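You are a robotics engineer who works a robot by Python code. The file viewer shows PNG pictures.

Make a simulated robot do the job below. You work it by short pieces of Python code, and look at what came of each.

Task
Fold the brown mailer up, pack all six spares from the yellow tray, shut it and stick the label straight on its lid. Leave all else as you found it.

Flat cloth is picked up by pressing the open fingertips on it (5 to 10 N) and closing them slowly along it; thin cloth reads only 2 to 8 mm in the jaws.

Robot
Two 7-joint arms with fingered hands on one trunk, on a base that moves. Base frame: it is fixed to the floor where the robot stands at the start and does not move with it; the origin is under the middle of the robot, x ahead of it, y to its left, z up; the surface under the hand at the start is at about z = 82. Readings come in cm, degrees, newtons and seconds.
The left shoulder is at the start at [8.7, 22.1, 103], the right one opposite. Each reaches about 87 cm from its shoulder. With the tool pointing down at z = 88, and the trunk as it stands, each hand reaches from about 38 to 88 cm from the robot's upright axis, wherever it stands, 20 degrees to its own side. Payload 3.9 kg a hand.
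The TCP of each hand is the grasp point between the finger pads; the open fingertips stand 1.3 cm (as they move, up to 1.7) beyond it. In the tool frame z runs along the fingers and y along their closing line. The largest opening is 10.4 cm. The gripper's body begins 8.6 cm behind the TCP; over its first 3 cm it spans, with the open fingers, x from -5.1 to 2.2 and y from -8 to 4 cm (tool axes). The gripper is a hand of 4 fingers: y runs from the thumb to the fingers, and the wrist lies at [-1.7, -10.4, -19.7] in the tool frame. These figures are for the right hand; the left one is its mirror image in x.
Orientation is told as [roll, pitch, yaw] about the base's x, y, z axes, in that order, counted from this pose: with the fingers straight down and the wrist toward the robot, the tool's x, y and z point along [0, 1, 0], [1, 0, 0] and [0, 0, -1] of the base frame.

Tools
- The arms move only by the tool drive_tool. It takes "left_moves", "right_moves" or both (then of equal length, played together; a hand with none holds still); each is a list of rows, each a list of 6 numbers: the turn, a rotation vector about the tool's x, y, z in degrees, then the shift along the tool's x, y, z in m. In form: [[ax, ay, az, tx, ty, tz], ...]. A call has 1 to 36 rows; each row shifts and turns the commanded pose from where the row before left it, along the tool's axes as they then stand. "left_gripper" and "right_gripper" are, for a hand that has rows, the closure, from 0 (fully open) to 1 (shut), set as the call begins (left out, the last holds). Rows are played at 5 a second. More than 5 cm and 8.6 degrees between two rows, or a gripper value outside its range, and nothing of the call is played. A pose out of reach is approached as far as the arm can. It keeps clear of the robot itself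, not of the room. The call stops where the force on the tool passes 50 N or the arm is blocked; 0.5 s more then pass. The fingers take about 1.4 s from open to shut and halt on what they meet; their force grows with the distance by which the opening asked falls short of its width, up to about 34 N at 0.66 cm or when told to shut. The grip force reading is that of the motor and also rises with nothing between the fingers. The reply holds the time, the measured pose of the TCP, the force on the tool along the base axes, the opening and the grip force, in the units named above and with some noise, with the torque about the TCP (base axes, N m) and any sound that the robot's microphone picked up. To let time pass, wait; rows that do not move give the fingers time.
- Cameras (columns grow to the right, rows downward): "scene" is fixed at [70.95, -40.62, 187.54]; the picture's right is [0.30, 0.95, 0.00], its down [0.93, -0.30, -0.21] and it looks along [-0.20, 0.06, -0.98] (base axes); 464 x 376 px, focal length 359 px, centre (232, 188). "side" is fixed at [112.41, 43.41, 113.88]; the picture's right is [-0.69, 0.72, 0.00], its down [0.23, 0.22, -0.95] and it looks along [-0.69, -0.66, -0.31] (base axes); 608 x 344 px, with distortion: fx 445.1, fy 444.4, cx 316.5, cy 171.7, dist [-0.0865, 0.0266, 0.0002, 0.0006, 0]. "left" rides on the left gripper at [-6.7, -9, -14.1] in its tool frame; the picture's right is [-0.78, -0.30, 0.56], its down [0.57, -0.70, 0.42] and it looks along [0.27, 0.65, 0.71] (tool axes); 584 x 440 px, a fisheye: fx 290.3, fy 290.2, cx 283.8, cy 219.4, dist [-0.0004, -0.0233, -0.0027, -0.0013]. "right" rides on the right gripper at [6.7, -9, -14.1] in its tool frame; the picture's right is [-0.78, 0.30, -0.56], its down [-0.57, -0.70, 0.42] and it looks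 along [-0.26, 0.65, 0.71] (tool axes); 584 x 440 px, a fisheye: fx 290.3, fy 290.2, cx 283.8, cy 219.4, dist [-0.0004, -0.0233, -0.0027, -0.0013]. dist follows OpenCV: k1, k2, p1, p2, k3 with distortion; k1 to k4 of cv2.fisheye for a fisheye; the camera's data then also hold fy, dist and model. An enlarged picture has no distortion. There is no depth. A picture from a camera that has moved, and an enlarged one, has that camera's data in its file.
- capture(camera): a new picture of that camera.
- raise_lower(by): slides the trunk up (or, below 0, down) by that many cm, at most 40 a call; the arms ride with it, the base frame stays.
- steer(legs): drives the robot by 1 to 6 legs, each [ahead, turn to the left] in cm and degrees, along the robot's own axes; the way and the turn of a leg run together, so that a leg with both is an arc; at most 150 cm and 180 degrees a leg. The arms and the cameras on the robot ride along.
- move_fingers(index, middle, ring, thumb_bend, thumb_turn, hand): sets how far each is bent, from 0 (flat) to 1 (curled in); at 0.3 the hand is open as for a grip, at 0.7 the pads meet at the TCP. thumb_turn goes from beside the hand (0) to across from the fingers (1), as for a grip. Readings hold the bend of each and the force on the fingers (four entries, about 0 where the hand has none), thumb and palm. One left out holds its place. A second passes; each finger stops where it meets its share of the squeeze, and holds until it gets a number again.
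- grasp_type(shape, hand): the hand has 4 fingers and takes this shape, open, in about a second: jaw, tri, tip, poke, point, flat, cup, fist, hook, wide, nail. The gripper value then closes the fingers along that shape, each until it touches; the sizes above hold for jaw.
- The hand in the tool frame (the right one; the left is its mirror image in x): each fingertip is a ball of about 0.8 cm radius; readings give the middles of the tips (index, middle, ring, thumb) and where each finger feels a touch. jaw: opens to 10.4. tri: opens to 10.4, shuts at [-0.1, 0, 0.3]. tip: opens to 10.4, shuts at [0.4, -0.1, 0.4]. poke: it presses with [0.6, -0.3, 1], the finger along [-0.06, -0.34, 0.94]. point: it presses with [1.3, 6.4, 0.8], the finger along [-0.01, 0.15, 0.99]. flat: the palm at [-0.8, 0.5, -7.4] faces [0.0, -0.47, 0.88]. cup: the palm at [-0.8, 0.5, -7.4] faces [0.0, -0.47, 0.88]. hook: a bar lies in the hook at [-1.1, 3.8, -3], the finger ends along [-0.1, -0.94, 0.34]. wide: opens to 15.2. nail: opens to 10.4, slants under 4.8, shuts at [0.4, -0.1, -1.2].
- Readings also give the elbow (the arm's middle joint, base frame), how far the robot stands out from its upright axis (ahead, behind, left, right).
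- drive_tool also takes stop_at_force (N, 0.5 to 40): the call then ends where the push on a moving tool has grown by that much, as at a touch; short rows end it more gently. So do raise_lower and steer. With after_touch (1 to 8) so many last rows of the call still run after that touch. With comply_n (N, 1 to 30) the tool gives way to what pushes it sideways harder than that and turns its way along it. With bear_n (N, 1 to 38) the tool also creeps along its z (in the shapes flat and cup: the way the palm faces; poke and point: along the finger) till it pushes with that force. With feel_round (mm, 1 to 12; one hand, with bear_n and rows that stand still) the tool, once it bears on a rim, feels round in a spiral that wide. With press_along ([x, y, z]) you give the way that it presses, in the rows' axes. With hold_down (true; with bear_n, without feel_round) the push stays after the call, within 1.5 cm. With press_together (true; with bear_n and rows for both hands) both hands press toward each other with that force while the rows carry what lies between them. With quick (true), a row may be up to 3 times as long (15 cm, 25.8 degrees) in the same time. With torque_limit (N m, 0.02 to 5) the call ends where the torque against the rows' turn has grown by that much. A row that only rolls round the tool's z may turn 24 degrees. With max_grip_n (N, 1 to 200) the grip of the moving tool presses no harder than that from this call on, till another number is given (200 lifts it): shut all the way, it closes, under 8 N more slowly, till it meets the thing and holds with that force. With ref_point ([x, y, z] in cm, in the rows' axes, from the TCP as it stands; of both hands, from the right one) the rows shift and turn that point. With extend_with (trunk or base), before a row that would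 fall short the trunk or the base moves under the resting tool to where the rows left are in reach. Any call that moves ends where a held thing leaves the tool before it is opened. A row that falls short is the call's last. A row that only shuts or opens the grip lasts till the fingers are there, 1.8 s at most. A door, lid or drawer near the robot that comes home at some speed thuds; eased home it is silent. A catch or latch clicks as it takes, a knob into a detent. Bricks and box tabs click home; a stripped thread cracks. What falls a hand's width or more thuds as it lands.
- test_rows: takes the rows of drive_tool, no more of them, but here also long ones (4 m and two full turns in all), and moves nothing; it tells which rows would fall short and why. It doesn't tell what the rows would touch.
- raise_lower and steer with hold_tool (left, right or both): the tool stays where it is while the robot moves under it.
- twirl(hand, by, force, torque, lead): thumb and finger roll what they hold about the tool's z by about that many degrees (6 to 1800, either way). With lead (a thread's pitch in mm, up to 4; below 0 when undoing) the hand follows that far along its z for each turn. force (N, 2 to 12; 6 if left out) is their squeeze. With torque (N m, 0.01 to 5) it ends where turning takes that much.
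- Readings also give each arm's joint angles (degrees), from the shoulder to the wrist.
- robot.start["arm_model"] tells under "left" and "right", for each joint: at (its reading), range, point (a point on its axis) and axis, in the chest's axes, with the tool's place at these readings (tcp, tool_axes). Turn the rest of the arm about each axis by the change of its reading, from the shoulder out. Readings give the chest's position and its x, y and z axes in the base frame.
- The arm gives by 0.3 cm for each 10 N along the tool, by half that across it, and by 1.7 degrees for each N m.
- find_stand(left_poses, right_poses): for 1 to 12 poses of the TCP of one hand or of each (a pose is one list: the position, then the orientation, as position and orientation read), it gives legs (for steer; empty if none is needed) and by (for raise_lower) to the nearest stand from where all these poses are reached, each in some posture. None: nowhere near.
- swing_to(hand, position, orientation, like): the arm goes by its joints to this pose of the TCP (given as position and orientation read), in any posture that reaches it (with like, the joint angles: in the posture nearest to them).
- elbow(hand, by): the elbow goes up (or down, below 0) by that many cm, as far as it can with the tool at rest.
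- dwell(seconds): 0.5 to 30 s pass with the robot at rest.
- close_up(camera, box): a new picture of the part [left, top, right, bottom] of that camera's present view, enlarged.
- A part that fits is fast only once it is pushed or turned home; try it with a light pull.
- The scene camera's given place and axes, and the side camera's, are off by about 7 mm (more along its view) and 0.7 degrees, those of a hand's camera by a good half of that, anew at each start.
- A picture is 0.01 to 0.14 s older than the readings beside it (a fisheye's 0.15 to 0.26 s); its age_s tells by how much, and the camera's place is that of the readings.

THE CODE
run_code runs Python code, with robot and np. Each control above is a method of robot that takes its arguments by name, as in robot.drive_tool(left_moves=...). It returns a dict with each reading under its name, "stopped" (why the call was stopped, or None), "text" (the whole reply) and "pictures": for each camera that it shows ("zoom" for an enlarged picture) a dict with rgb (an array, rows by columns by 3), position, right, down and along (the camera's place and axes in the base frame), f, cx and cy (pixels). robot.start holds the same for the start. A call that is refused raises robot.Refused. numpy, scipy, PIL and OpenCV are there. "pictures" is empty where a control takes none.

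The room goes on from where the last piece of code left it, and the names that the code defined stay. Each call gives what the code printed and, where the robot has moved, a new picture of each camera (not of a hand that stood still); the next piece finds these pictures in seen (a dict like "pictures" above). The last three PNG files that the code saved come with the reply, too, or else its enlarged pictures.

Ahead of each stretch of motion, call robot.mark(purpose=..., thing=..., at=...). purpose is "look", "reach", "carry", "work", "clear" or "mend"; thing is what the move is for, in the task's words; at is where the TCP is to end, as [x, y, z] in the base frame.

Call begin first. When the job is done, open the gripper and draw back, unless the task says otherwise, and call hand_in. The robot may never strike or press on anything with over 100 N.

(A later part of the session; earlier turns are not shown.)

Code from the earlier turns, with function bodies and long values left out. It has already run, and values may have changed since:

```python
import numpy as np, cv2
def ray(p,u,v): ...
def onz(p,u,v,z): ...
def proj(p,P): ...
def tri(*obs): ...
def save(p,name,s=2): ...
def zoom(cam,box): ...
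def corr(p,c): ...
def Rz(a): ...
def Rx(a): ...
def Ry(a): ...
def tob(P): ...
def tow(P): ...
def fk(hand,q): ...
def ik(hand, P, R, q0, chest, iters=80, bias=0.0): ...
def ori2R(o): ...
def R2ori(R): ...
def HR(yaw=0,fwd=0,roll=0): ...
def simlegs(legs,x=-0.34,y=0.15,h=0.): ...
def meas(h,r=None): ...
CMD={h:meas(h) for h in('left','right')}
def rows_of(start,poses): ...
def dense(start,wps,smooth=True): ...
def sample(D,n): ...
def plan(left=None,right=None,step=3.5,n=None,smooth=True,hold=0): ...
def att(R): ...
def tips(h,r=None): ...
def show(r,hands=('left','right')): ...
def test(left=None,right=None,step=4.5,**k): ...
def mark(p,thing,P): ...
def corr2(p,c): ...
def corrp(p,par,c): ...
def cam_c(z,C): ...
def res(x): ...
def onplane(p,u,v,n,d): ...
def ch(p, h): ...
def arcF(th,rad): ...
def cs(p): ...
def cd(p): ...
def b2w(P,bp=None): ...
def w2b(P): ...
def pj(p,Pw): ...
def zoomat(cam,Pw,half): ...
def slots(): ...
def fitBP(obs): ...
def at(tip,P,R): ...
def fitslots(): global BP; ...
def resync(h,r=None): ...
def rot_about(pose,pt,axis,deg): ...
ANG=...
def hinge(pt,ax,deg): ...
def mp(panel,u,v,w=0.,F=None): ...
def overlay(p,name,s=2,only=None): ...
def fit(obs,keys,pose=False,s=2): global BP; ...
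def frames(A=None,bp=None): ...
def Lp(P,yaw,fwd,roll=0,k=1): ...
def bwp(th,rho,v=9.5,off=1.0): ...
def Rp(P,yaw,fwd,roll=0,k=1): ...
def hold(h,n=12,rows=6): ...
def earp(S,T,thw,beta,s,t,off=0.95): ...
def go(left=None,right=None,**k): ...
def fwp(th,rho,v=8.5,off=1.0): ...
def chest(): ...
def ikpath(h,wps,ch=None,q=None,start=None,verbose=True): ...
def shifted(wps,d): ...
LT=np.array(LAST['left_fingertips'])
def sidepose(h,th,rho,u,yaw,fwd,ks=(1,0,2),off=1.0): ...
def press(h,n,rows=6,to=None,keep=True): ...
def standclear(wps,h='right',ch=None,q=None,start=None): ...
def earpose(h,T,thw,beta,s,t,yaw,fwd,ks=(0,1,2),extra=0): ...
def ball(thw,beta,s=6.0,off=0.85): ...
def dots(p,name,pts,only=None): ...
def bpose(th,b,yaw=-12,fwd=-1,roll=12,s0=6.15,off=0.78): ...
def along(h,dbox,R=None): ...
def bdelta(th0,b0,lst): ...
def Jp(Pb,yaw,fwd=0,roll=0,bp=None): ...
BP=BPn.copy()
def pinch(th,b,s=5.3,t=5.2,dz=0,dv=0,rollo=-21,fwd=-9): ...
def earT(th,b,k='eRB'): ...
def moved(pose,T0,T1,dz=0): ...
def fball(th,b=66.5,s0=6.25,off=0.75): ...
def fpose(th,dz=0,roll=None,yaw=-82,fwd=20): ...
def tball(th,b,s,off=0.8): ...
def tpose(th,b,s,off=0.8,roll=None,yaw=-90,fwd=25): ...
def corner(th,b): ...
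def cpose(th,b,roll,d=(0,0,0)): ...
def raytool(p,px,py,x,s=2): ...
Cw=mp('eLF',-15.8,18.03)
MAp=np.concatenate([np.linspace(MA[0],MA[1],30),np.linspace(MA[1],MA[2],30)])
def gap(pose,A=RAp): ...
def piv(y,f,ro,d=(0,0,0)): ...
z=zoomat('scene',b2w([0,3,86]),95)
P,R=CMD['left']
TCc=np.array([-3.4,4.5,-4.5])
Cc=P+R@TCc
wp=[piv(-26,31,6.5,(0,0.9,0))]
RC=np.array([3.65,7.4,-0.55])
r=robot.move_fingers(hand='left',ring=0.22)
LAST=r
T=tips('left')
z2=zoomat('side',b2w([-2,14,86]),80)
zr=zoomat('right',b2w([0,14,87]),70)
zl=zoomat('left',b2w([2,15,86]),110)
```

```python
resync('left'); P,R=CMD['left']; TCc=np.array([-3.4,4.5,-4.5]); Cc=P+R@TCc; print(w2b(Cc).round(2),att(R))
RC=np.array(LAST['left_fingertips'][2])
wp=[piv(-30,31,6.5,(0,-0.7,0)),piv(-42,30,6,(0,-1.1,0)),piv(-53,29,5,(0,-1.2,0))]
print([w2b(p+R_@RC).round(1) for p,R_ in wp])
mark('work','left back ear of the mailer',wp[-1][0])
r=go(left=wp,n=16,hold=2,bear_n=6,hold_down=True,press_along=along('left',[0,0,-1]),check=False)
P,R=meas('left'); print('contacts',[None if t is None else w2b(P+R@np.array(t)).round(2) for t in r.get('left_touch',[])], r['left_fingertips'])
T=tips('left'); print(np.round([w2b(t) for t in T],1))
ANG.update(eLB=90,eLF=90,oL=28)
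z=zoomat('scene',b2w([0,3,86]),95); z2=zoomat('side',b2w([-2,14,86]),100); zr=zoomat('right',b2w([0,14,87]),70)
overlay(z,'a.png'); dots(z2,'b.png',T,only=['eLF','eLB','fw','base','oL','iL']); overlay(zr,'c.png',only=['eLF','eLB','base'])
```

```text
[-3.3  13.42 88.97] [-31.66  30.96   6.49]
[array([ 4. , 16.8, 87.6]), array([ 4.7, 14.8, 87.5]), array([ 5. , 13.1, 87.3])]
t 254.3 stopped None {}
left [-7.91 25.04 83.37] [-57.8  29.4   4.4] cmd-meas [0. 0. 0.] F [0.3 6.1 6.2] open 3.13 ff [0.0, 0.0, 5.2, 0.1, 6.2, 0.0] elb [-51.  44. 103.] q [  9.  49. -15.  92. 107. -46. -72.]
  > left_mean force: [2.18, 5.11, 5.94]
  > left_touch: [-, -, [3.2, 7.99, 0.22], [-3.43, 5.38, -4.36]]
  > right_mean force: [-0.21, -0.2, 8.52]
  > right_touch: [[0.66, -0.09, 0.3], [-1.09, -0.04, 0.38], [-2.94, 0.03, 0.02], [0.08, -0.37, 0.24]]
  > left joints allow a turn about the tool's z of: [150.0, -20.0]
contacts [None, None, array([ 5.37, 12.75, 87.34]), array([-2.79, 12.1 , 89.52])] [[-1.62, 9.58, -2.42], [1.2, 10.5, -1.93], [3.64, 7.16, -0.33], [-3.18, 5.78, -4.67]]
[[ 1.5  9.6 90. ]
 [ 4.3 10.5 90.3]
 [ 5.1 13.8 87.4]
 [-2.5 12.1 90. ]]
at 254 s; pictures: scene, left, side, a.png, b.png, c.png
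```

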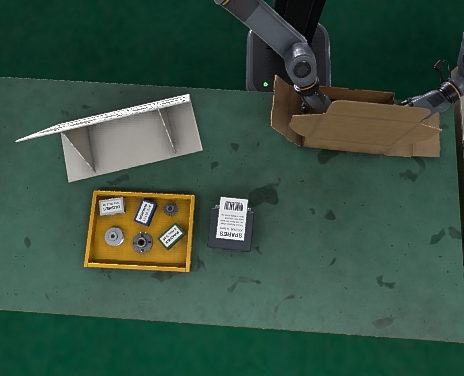

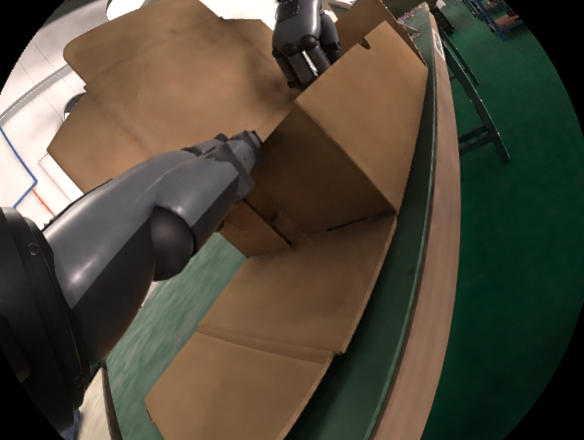

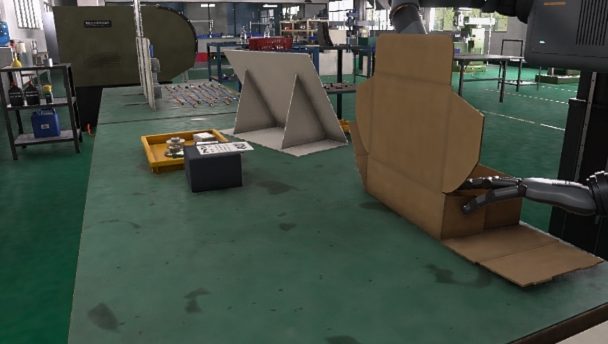

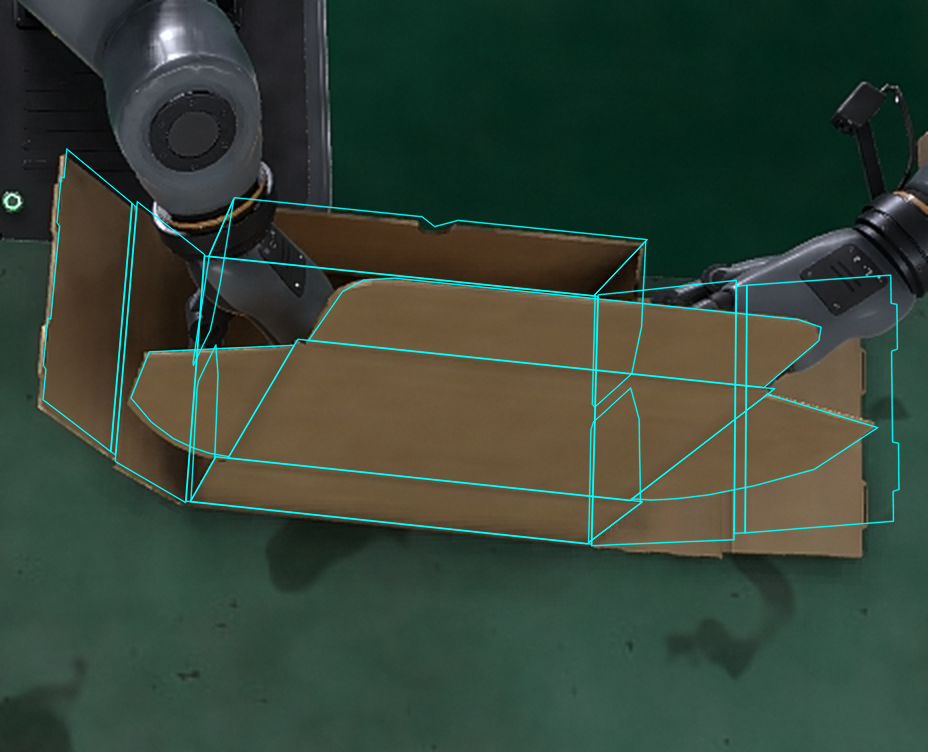

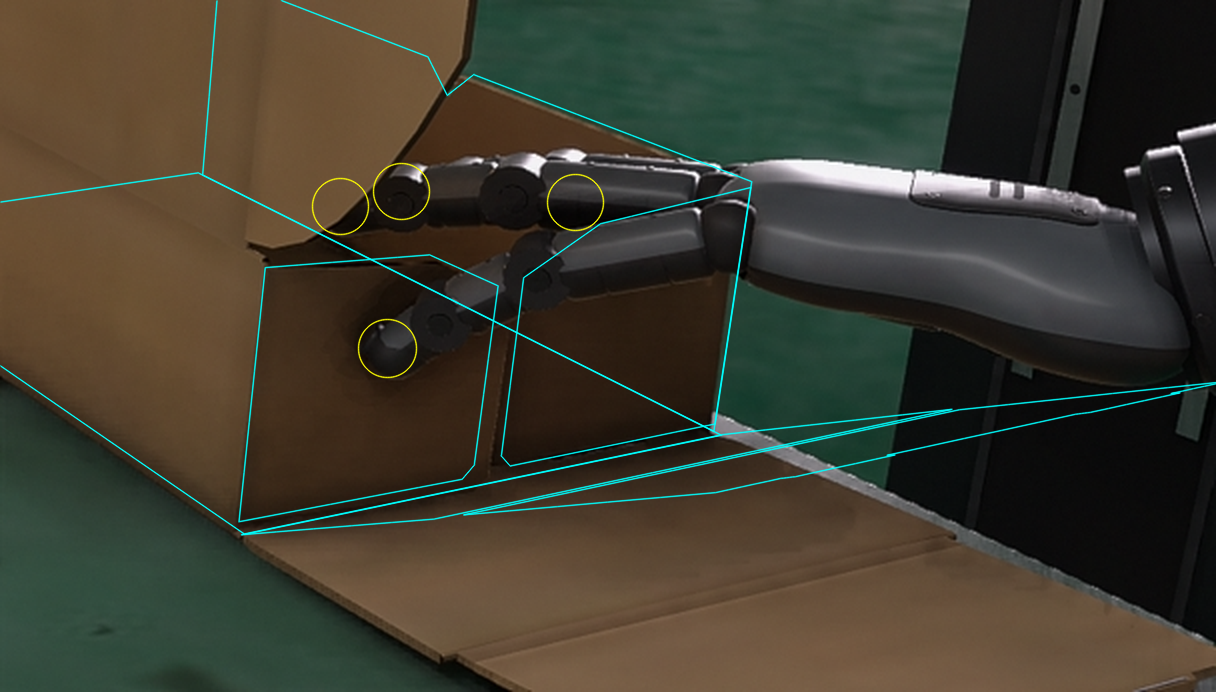

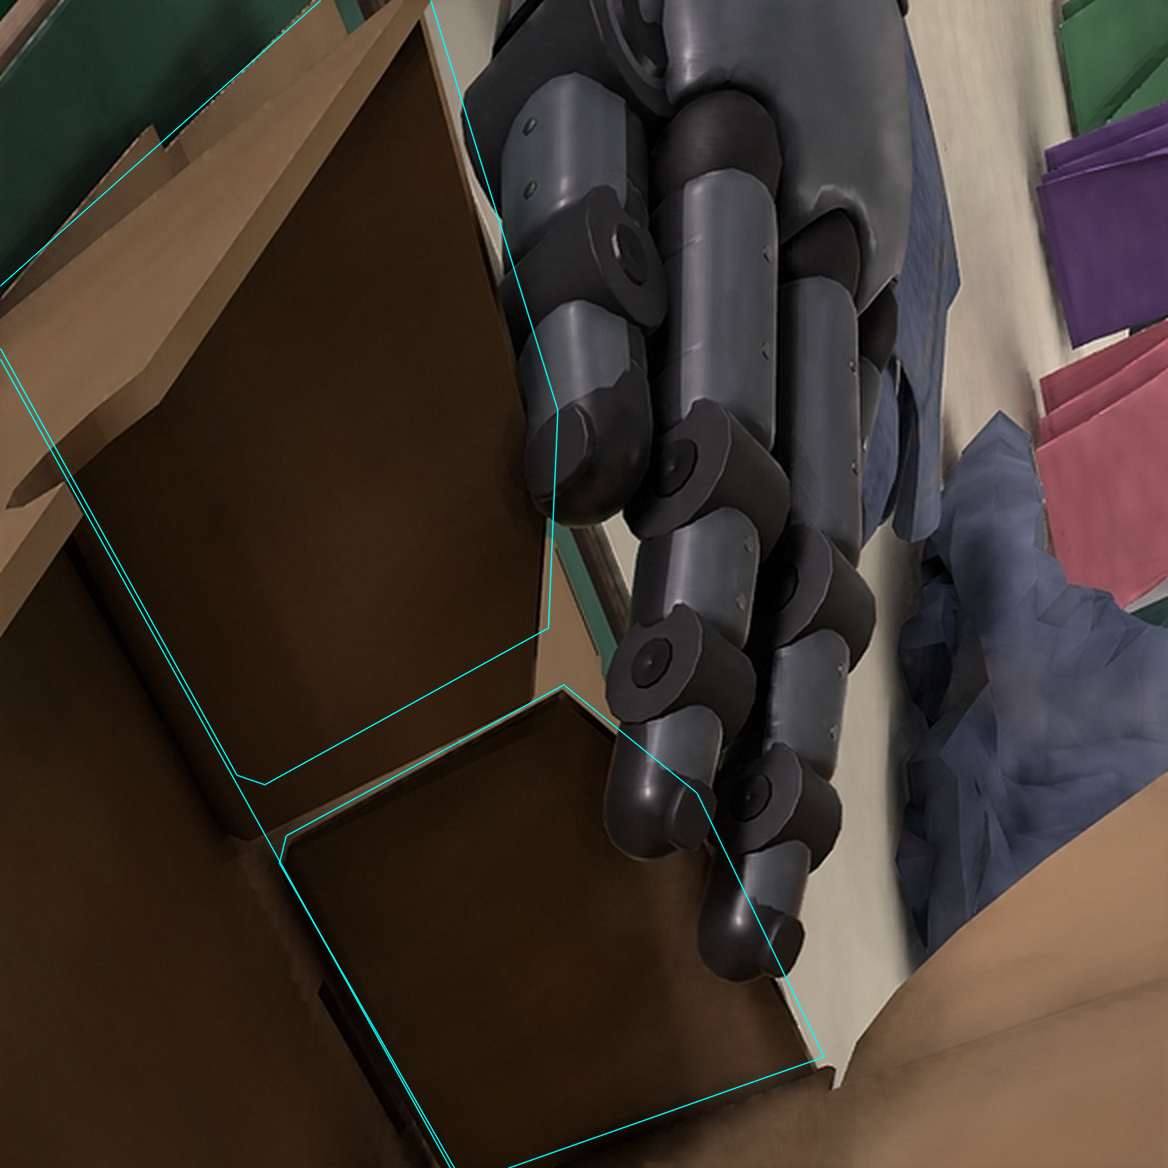

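```python
c0=meas('right'); CMD['right']=c0; resync('right'); c1=CMD['right']; print((c1[0]-c0[0]).round(2))
tg=moved(c0,earT(91,89.5),earT(87.8,89.5),-0.08); print((tg[0]-c0[0]).round(2))
mark('work','back wall of the mailer',tg[0])
r=go(right=[tg],n=4,hold=2,check=False)
print('left',r['left_ft_force'],r['left_finger forces'],r.get('left_still pressing with'))
P,R=meas('left'); print('contacts',[None if t is None else w2b(P+R@np.array(t)).round(2) for t in r.get('left_touch',[])], r['left_fingertips'])
T=tips('left'); print(np.round([w2b(t) for t in T],1))
ANG.update(bw=88,eLB=90,eLF=93,oL=25)
z=zoomat('scene',b2w([0,3,86]),95); z2=zoomat('side',b2w([-2,14,86]),100); zl=zoomat('left',b2w([0,14,85]),130)
overlay(z,'a.png'); dots(z2,'b.png',T,only=['eLF','eLB','fw','base','oL','iL']); save(zl,'c.png',1.5)
```

```text
[ 0.04 -0.02 -0.23]
[ 0.29 -0.03  0.22]
t 256.0 stopped None {}
right [-6.4  -3.78 87.47] [ 77.8  -9.3 -19.6] cmd-meas [ 0.12  0.05 -0.05] F [-2.2  0.9  3.8] open 0.11 ff [10.7, 4.2, 1.0, 0.0, 15.5, 0.0] elb [-31. -33. 126.] q [  88.   48. -110.  102.   59.  -25.   10.]
  > left_mean force: [0.92, 0.62, 6.39]
  > left_touch: [-, -, [3.19, 7.9, 0.19], [-3.39, 5.17, -4.3]]
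  > right_mean force: [-1.55, 1.21, 3.29]
  > right_touch: [[0.7, -0.13, 0.35], [-1.21, 0.0, 0.4], [-3.03, 0.08, 0.1], [0.12, -0.39, 0.24]]
  > right joints allow a turn about the tool's z of: [170.0, 0.0]
left [-0.1, 0.3, 6.4] [0.1, 0.0, 0.6, 0.0, 6.7, 0.0] 6
contacts [None, None, array([ 5.22, 12.42, 87.32]), array([-2.93, 11.92, 89.39])] [[-1.62, 9.58, -2.42], [1.2, 10.5, -1.93], [3.58, 7.02, -0.35], [-3.31, 5.79, -4.73]]
[[ 1.3  9.2 90. ]
 [ 4.2 10.1 90.3]
 [ 4.9 13.5 87.4]
 [-2.7 11.7 90.1]]
at 256 s; pictures: scene, right, side, a.png, b.png, c.png
```

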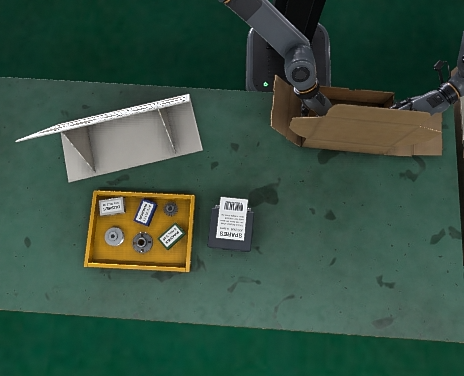

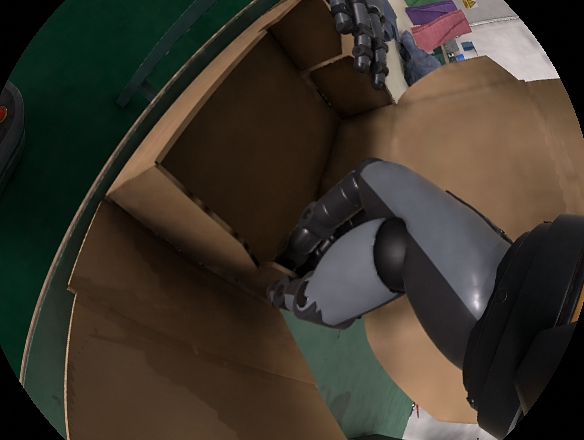

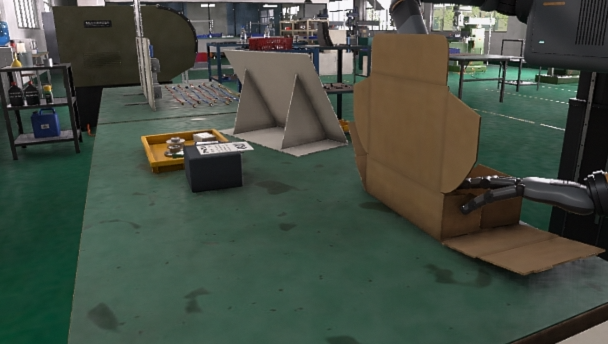

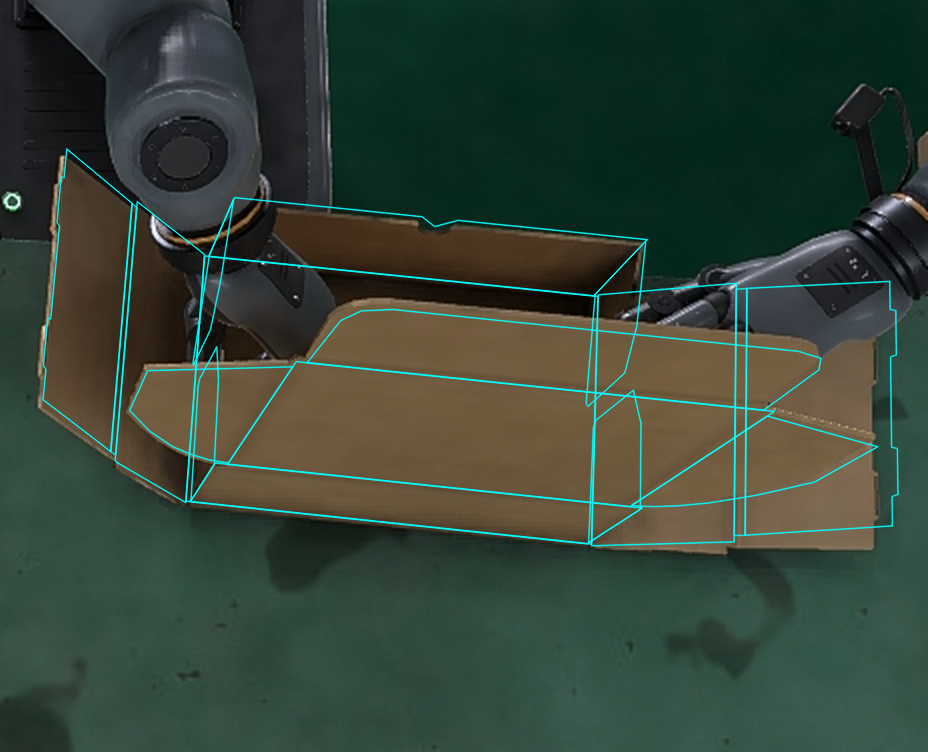

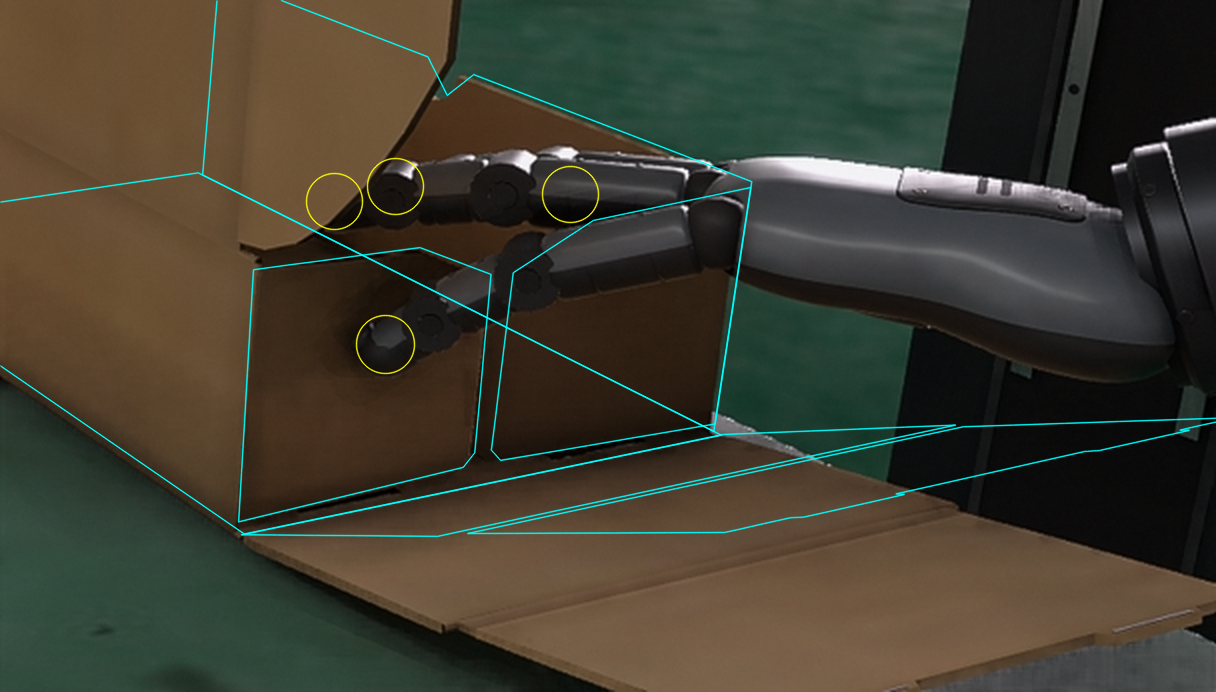

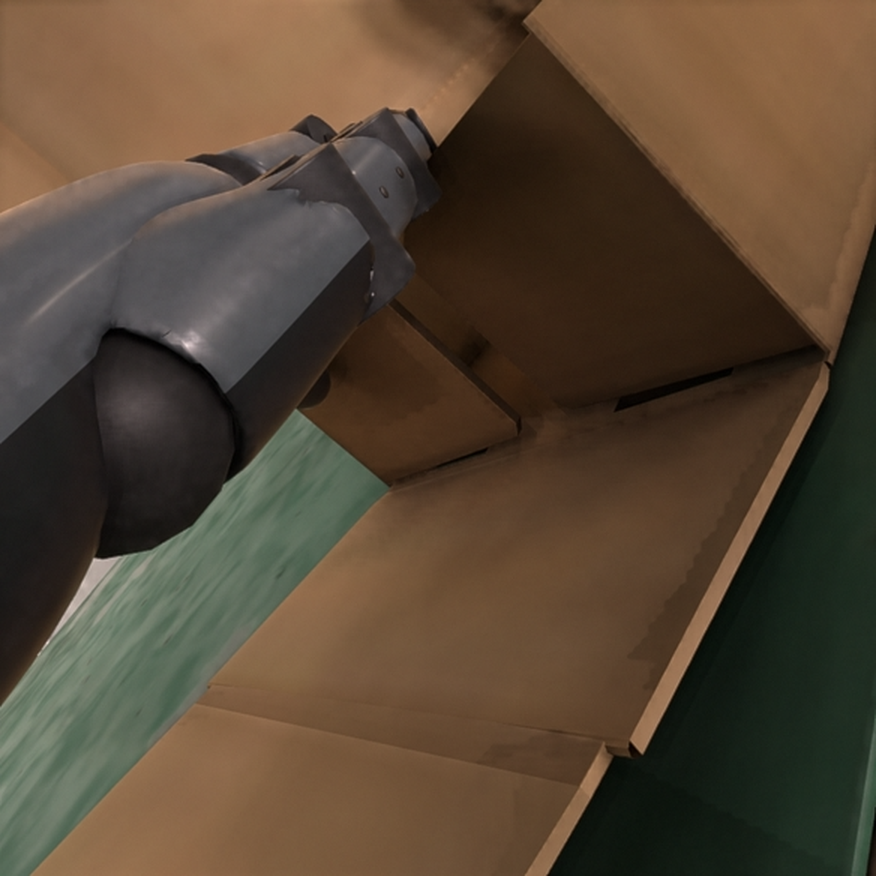

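```python
c0=meas('right'); CMD['right']=c0
tg=moved(c0,earT(88.5,89.5),earT(91,89.5),-0.25)
r=go(right=[tg],n=4,hold=2,bear_n=8,hold_down=True,press_along=along('right',[0,0,-1]),check=False)
resync('left'); P,R=CMD['left']; TCc=np.array([-3.35,5.3,-4.25]); Cc=P+R@TCc; print(w2b(Cc).round(2),att(R))
mark('work','left back ear of the mailer',piv(-70,32,-5)[0])
r=go(left=[piv(-47,30,8)],n=4,bear_n=6,hold_down=True,press_along=along('left',[0,0,-1]),check=False)
r=robot.move_fingers(hand='left',ring=0.0); LAST=r
print(r['left_bend'],r['left_fingertips'],r['left_finger forces'],r['left_ft_force'],r.get('left_touch'))
T=tips('left'); print(np.round([w2b(t) for t in T],1))
ANG.update(bw=91,oL=11)
z2=zoomat('side',b2w([-2,14,86]),100); zl=zoomat('left',b2w([0,14,85]),130); zr=zoomat('right',b2w([0,14,87]),70)
dots(z2,'a.png',T,only=['eLF','eLB','fw','base','oL','iL']); save(zl,'b.png',1.5); overlay(zr,'c.png',only=['eLF','eLB','base'])
```

```text
t 257.6 stopped None {}
right [-6.64 -3.88 87.23] [ 77.6  -9.2 -22. ] cmd-meas [0. 0. 0.] F [-1.4  0.2  6.8] open 0.11 ff [11.3, 4.0, 1.2, 0.0, 16.8, 0.0] elb [-32. -34. 125.] q [  85.   49. -109.  103.   51.  -26.   14.]
  > left_mean force: [1.29, 1.18, 6.21]
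  > left_touch: [-, -, [3.17, 8.17, -0.26], [-3.4, 5.23, -4.3]]
  > right_mean force: [-1.0, -0.21, 8.57]
  > right_touch: [[0.67, -0.14, 0.24], [-1.21, -0.01, 0.37], [-3.02, 0.15, 0.08], [0.01, -0.48, 0.18]]
  > right joints allow a turn about the tool's z of: [170.0, -10.0]
[-2.87 11.67 89.18] [-58.42  28.85   5.2 ]
t 258.6 stopped stopped in row 3 (left hand): the held thing left the tool; the commanded pose is now the measured one {}
left [-7.99 24.76 83.48] [-57.   29.6   5. ] cmd-meas [0. 0. 0.] F [0.4 0.3 3.4] open 3.19 ff [0.0, 0.0, 0.1, 0.0, 2.8, 0.0] elb [-52.  45. 103.] q [  8.  49. -15.  93. 106. -44. -71.]
  > left_touch: [-, -, -, [-3.56, 5.09, -4.29]]
  > right_touch: [[0.79, -0.17, 0.36], [-1.16, 0.07, 0.3], [-2.96, 0.11, 0.09], [0.01, -0.37, 0.17]]
  > left joints allow a turn about the tool's z of: [150.0, -20.0]
  > stopped in row 3 (left hand): the held thing left the tool; the commanded pose is now the measured one
[0.0, 0.0, 0.0, 0.72, 0.0] [[-1.62, 9.58, -2.42], [1.2, 10.5, -1.93], [3.91, 9.66, -2.38], [-3.41, 5.78, -4.64]] [0.1, 0.1, 0.1, 0.0, 3.0, 0.1] [0.8, -0.1, 2.2] [None, None, None, [-3.46, 5.12, -4.4]]
[[ 1.4  9.3 90.1]
 [ 4.3 10.2 90.4]
 [ 5.8 12.7 90.6]
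 [-2.7 11.6 90. ]]
at 260 s; pictures: scene, side, a.png, b.png, c.png
```

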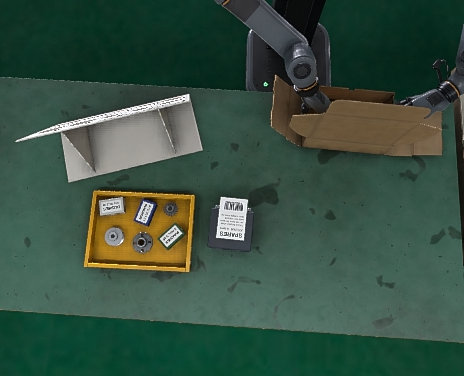

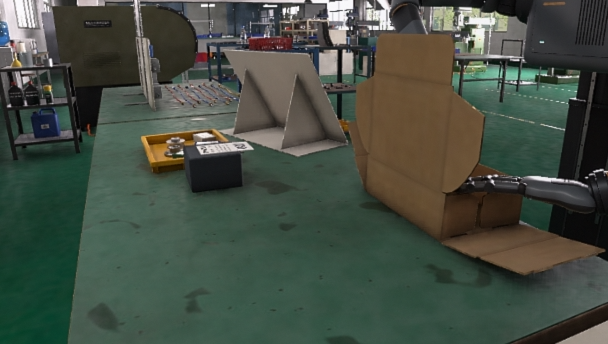

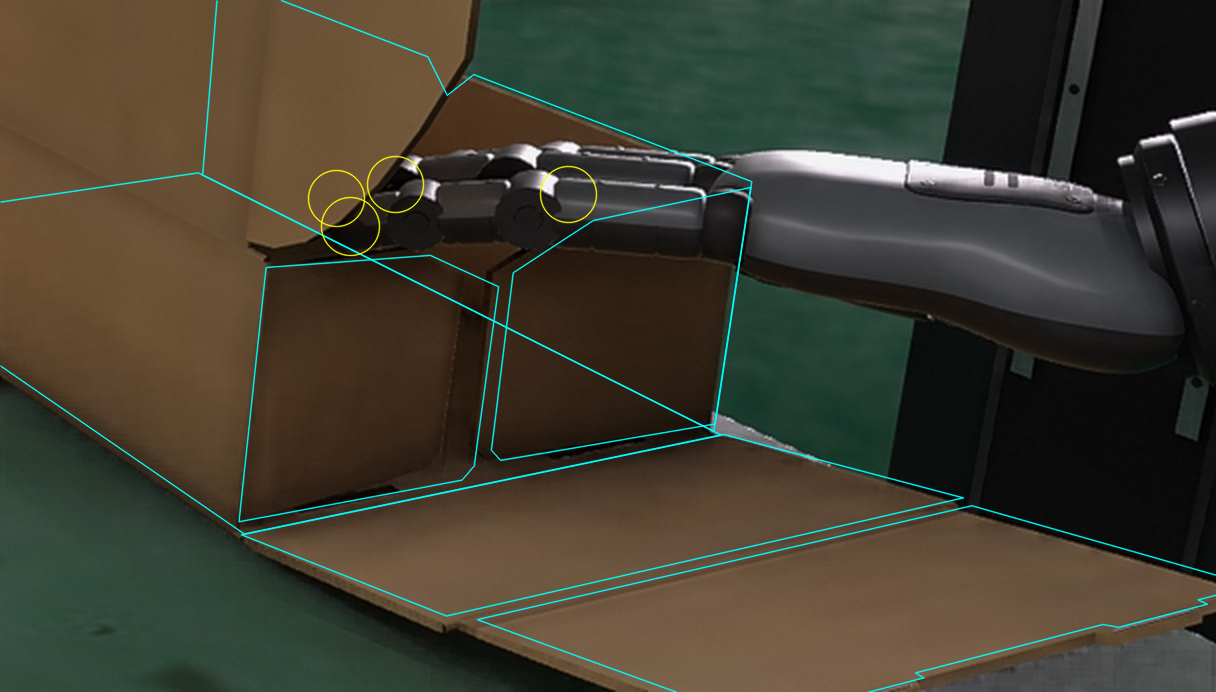

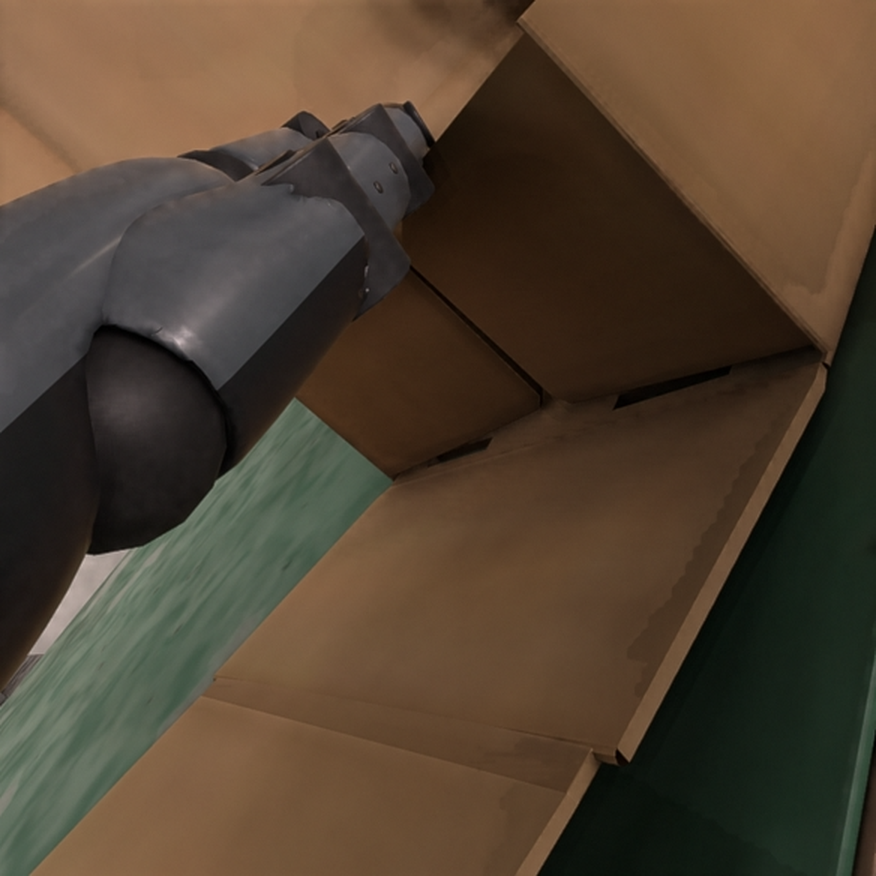

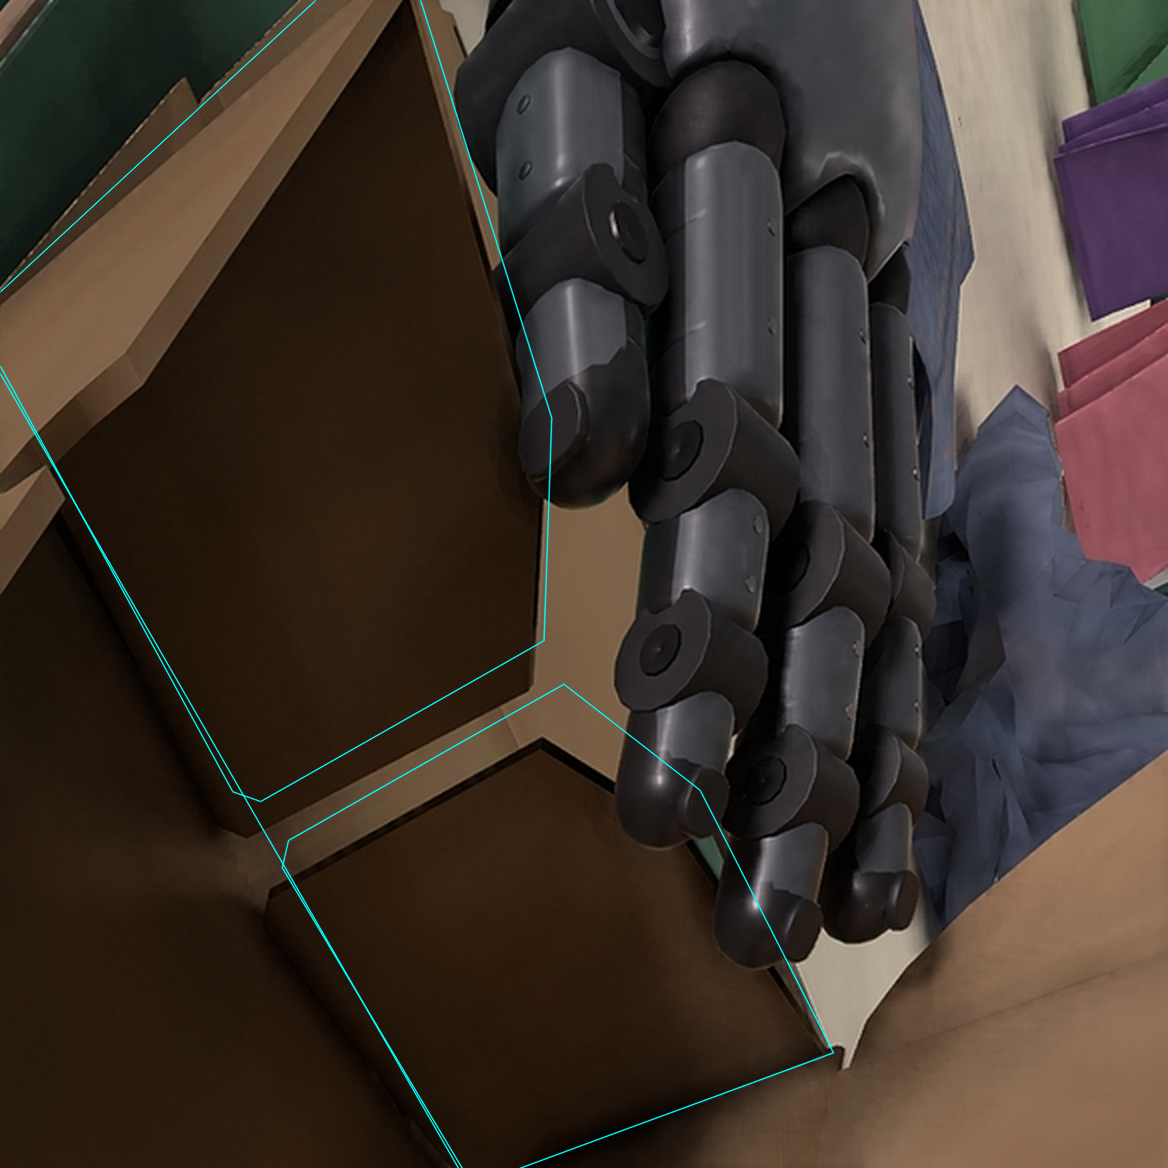

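```python
ANG.update(eLB=98,eLF=96)
RA=np.array([[3.4,2.53,-8.2],[3.65,5.75,-5.1],[3.91,9.66,-2.38]]); RAp=np.concatenate([np.linspace(RA[0],RA[1],30),np.linspace(RA[1],RA[2],30)])
EB=np.concatenate([np.linspace(mp('eLB',16.15,12.57),mp('eLB',15.8,18.03),40),np.linspace(mp('eLB',15.8,18.03),mp('eLB',14.55,20.57),20)])
resync('left'); P,R=CMD['left']; TCc=np.array([-3.45,5.15,-4.25]); Cc=P+R@TCc; print(w2b(Cc).round(2),att(R))
for y in(-66,-72):
    for ro in(5,0,-4,-7): print(y,ro,gap(piv(y,31,ro)),gap(piv(y,31,ro),MAp)[0])
wp=[piv(-61,30.5,5),piv(-69,31,2),piv(-70,31,-6)]
test(left=wp,step=3)
r=go(left=wp,n=14,hold=3,bear_n=8,hold_down=True,press_along=along('left',[0,0,-1]),check=False)
P,R=meas('left'); print('contacts',[None if t is None else w2b(P+R@np.array(t)).round(2) for t in r.get('left_touch',[])], r['left_fingertips'])
T=tips('left'); print(np.round([w2b(t) for t in T],1))
z2=zoomat('side',b2w([-2,14,86]),100); zl=zoomat('left',b2w([0,14,85]),130); zr=zoomat('right',b2w([0,14,87]),70)
dots(z2,'a.png',T,only=['eLF','eLB','fw','base','oL','iL']); save(zl,'b.png',1.5); overlay(zr,'c.png',only=['eLF','eLB','base'])
```

```text
[-2.96 11.81 89.28] [-57.04  29.42   5.45]
-66 5 (0.85, array([ 4.9, 12.1, 89.5]), array([ 3.8,  8. , -3.1]), array([-0.08, -0.19,  0.98])) 1.39
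-66 0 (0.24, array([ 4.9, 12.1, 89.5]), array([ 3.8,  7.9, -3.2]), array([-0.32,  0.07,  0.94])) 1.01
-66 -4 (-0.28, array([ 4.7, 12.1, 89.5]), array([ 3.8,  7.9, -3.2]), array([ 0.27,  0.16, -0.95])) 0.72
-66 -7 (-0.65, array([ 4.7, 12.1, 89.5]), array([ 3.8,  7.9, -3.2]), array([ 0.1 ,  0.06, -0.99])) 0.5
-72 5 (0.98, array([ 4.6, 12. , 89.5]), array([ 3.7,  7.4, -3.6]), array([-0.12, -0.16,  0.98])) 1.56
-72 0 (0.37, array([ 4.6, 12. , 89.5]), array([ 3.7,  7.4, -3.6]), array([-0.12, -0.37,  0.92])) 1.17
-72 -4 (-0.15, array([ 4.5, 12. , 89.5]), array([ 3.7,  7.2, -3.7]), array([ 0.4 ,  0.32, -0.86])) 0.87
-72 -7 (-0.51, array([ 4.5, 12. , 89.5]), array([ 3.7,  7.2, -3.7]), array([ 0.11,  0.09, -0.99])) 0.65
every row is in reach
left fingertips at the last pose, as now bent (base frame): [[44.4, 13.2, 89.7], [47.0, 11.9, 89.5], [49.8, 12.7, 89.2], [42.9, 17.7, 89.9]]
t 263.7 stopped None {}
left [-7.72 23.3  82.81] [-75.9  31.9  -5.7] cmd-meas [0. 0. 0.] F [ 2.3 -0.6 10. ] open 3.25 ff [0.0, 0.0, 8.1, 0.1, 2.0, 0.0] elb [-43.  40. 104.] q [ 27.  41. -17.  64. 115. -74. -82.]
  > left_mean force: [1.65, 0.02, 7.87]
  > left_touch: [-, -, [3.9, 8.05, -3.46], [-3.45, 5.06, -4.2]]
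  > right_mean force: [-0.34, 0.29, 8.15]
  > right_touch: [[0.72, -0.08, 0.35], [-1.16, 0.03, 0.44], [-2.98, 0.07, 0.1], [0.09, -0.35, 0.23]]
  > left joints allow a turn about the tool's z of: [40.0, -50.0]
contacts [None, None, array([ 5.12, 11.67, 89.58]), array([-2.84, 11.9 , 89.36])] [[-1.62, 9.58, -2.42], [1.2, 10.5, -1.93], [3.91, 9.66, -2.38], [-3.41, 5.78, -4.64]]
[[ 0.6  8.1 90. ]
 [ 3.6  8.  89.8]
 [ 5.8  9.9 89.5]
 [-2.6 11.6 90.1]]
at 264 s; pictures: scene, left, side, a.png, b.png, c.png
```

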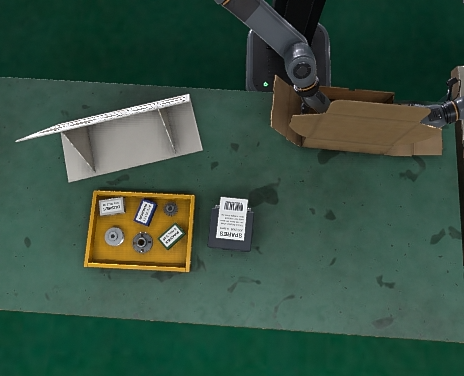

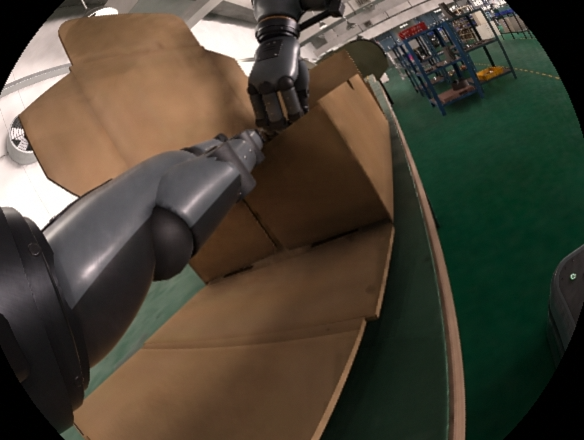

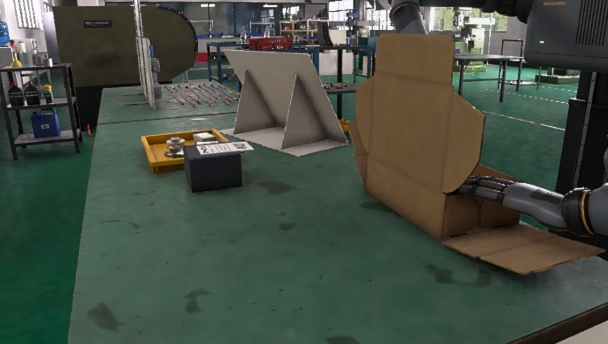

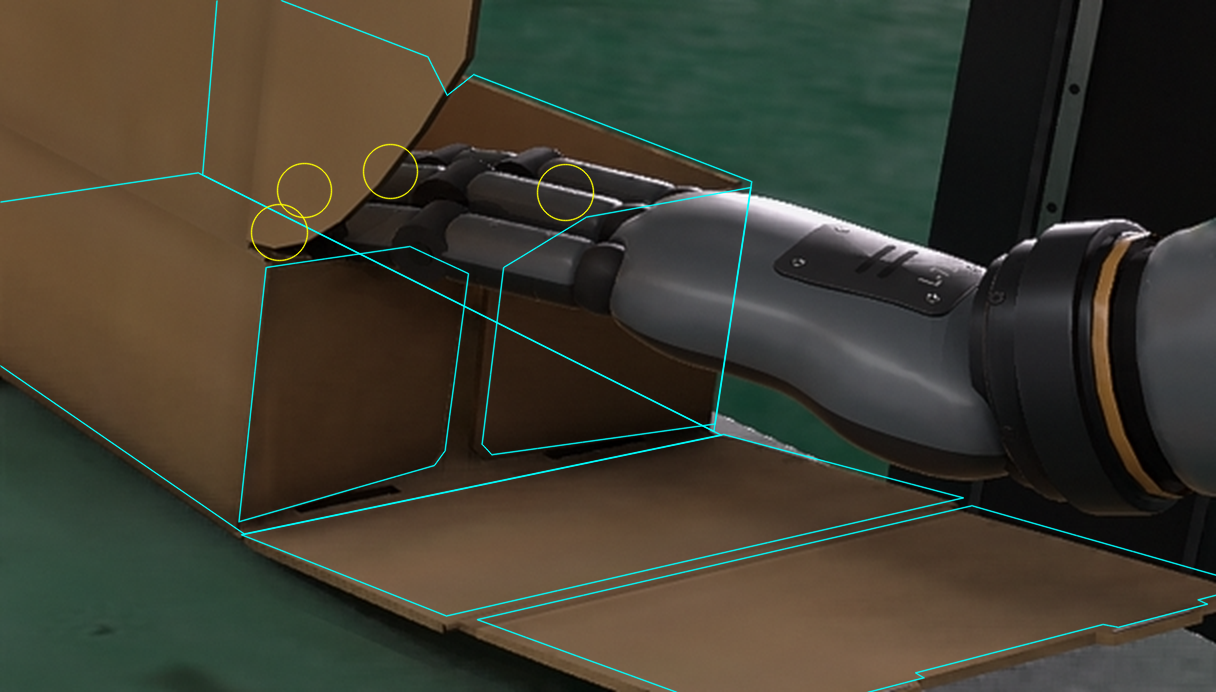

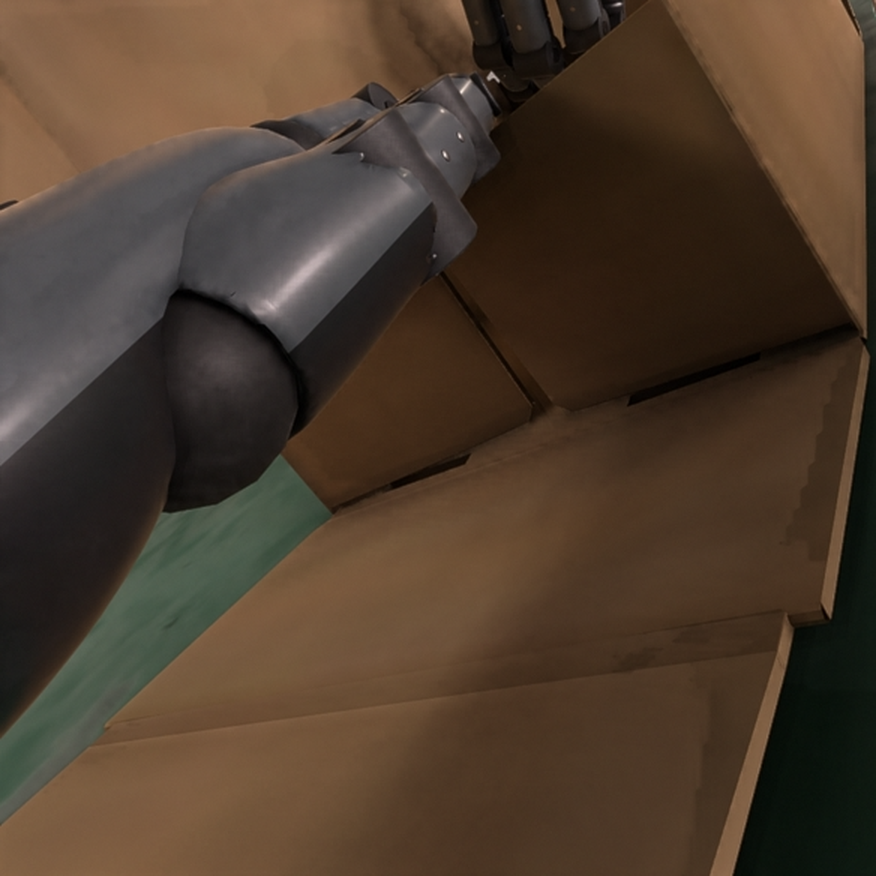

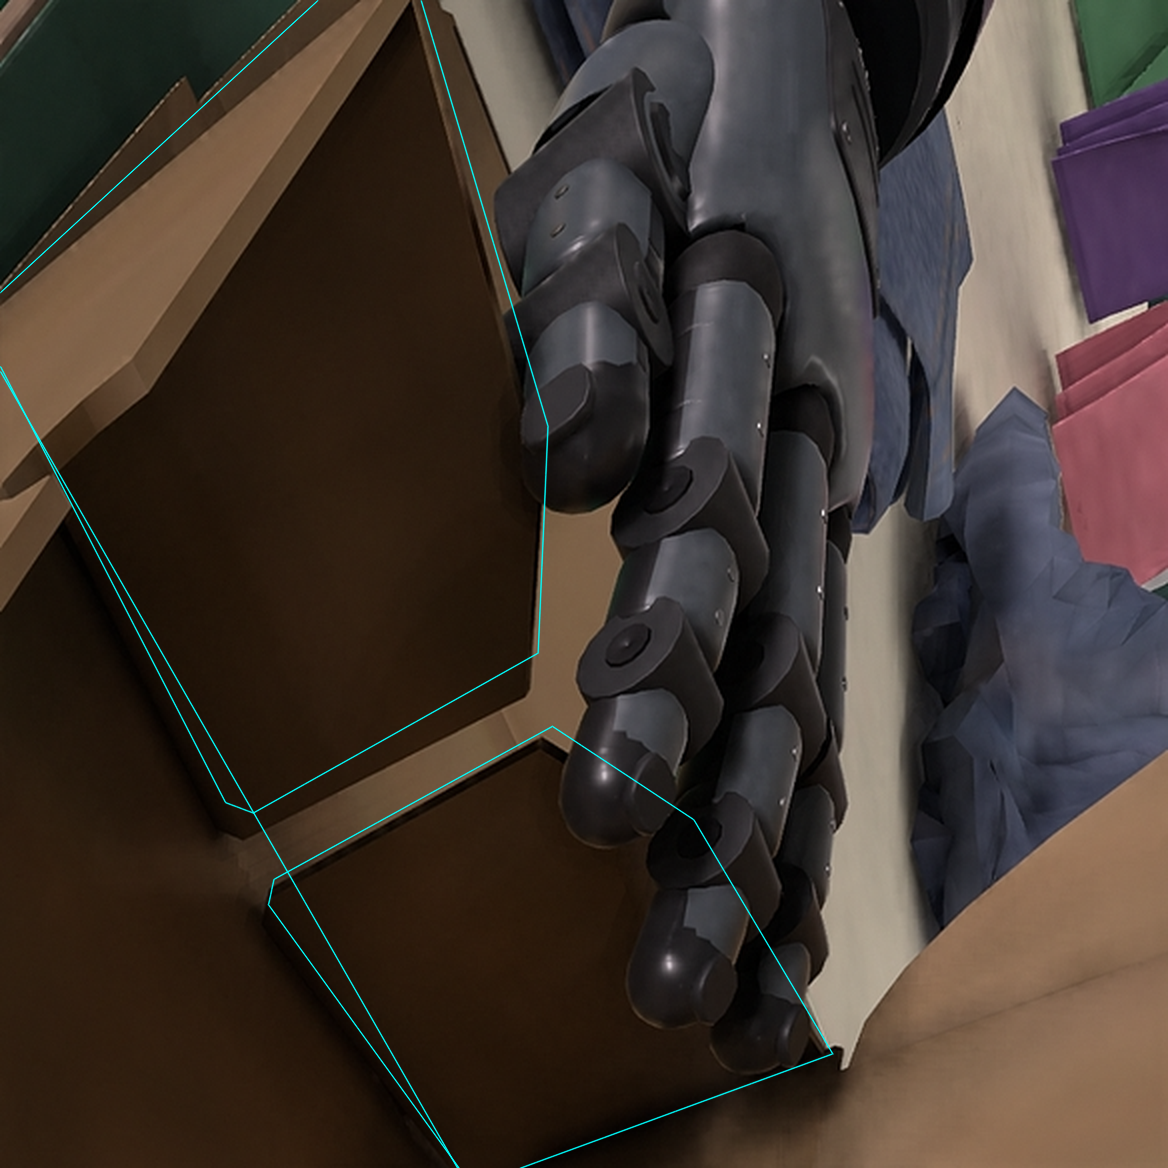

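```python
resync('left'); P,R=CMD['left']; Cm=np.array([0.2,6.6,-3.6]); a=att(R); print(a)
tg=at(Cm,P+R@Cm,HR(a[0],a[1],a[2]+2.0))
mark('work','left ears of the mailer: hold both down',tg[0])
r=go(left=[tg],n=4,hold=4,bear_n=16,hold_down=True,press_along=along('left',[0,0,-1]),check=False)
P,R=meas('left'); print('contacts',[None if t is None else w2b(P+R@np.array(t)).round(2) for t in r.get('left_touch',[])])
ff=r['left_finger forces']
if ff[2]>4 and ff[4]>3.5:
    c0=meas('right'); CMD['right']=c0
    mark('clear','right back ear of the mailer',c0[0])
    r=go(right=[(c0[0]+[0,0,0.15],c0[1])],n=1,rg=0.72,check=False)
    print('left',r['left_ft_force'],r['left_finger forces'],r.get('left_still pressing with'))
z=zoomat('scene',b2w([0,3,86]),95); z2=zoomat('side',b2w([-2,14,86]),100); zr=zoomat('right',b2w([-2,-8,85]),170)
overlay(z,'a.png'); overlay(z2,'b.png',only=['eLF','eLB','fw','bw','base','oL','iL']); overlay(zr,'c.png',only=['eRB','bw','base','eRF','oR','iR','fw'])
```

```text
[-75.83  31.2   -6.12]
t 265.6 stopped stopped in row 7 (left hand): the held thing left the tool; the commanded pose is now the measured one {}
left [-7.6  23.19 82.95] [-76.2  32.6  -4.6] cmd-meas [0. 0. 0.] F [-0.4  0.7  4.1] open 3.31 ff [0.0, 0.0, 2.8, 0.1, 1.6, 0.0] elb [-43.  40. 104.] q [ 27.  41. -16.  64. 115. -74. -84.]
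  > left_mean force: [0.59, -0.07, 14.05]
  > left_touch: [-, -, [3.88, 7.87, -3.3], [-3.43, 5.07, -4.23]]
  > right_mean force: [0.72, 0.41, 7.33]
  > right_touch: [[0.62, -0.04, 0.29], [-1.12, 0.02, 0.4], [-3.02, 0.07, 0.1], [0.05, -0.38, 0.21]]
  > left joints allow a turn about the tool's z of: [40.0, -50.0]
  > stopped in row 7 (left hand): the held thing left the tool; the commanded pose is now the measured one
contacts [None, None, array([ 5.02, 11.64, 89.64]), array([-2.86, 11.86, 89.5 ])]
at 266 s; pictures: scene, side, a.png, b.png, c.png
```

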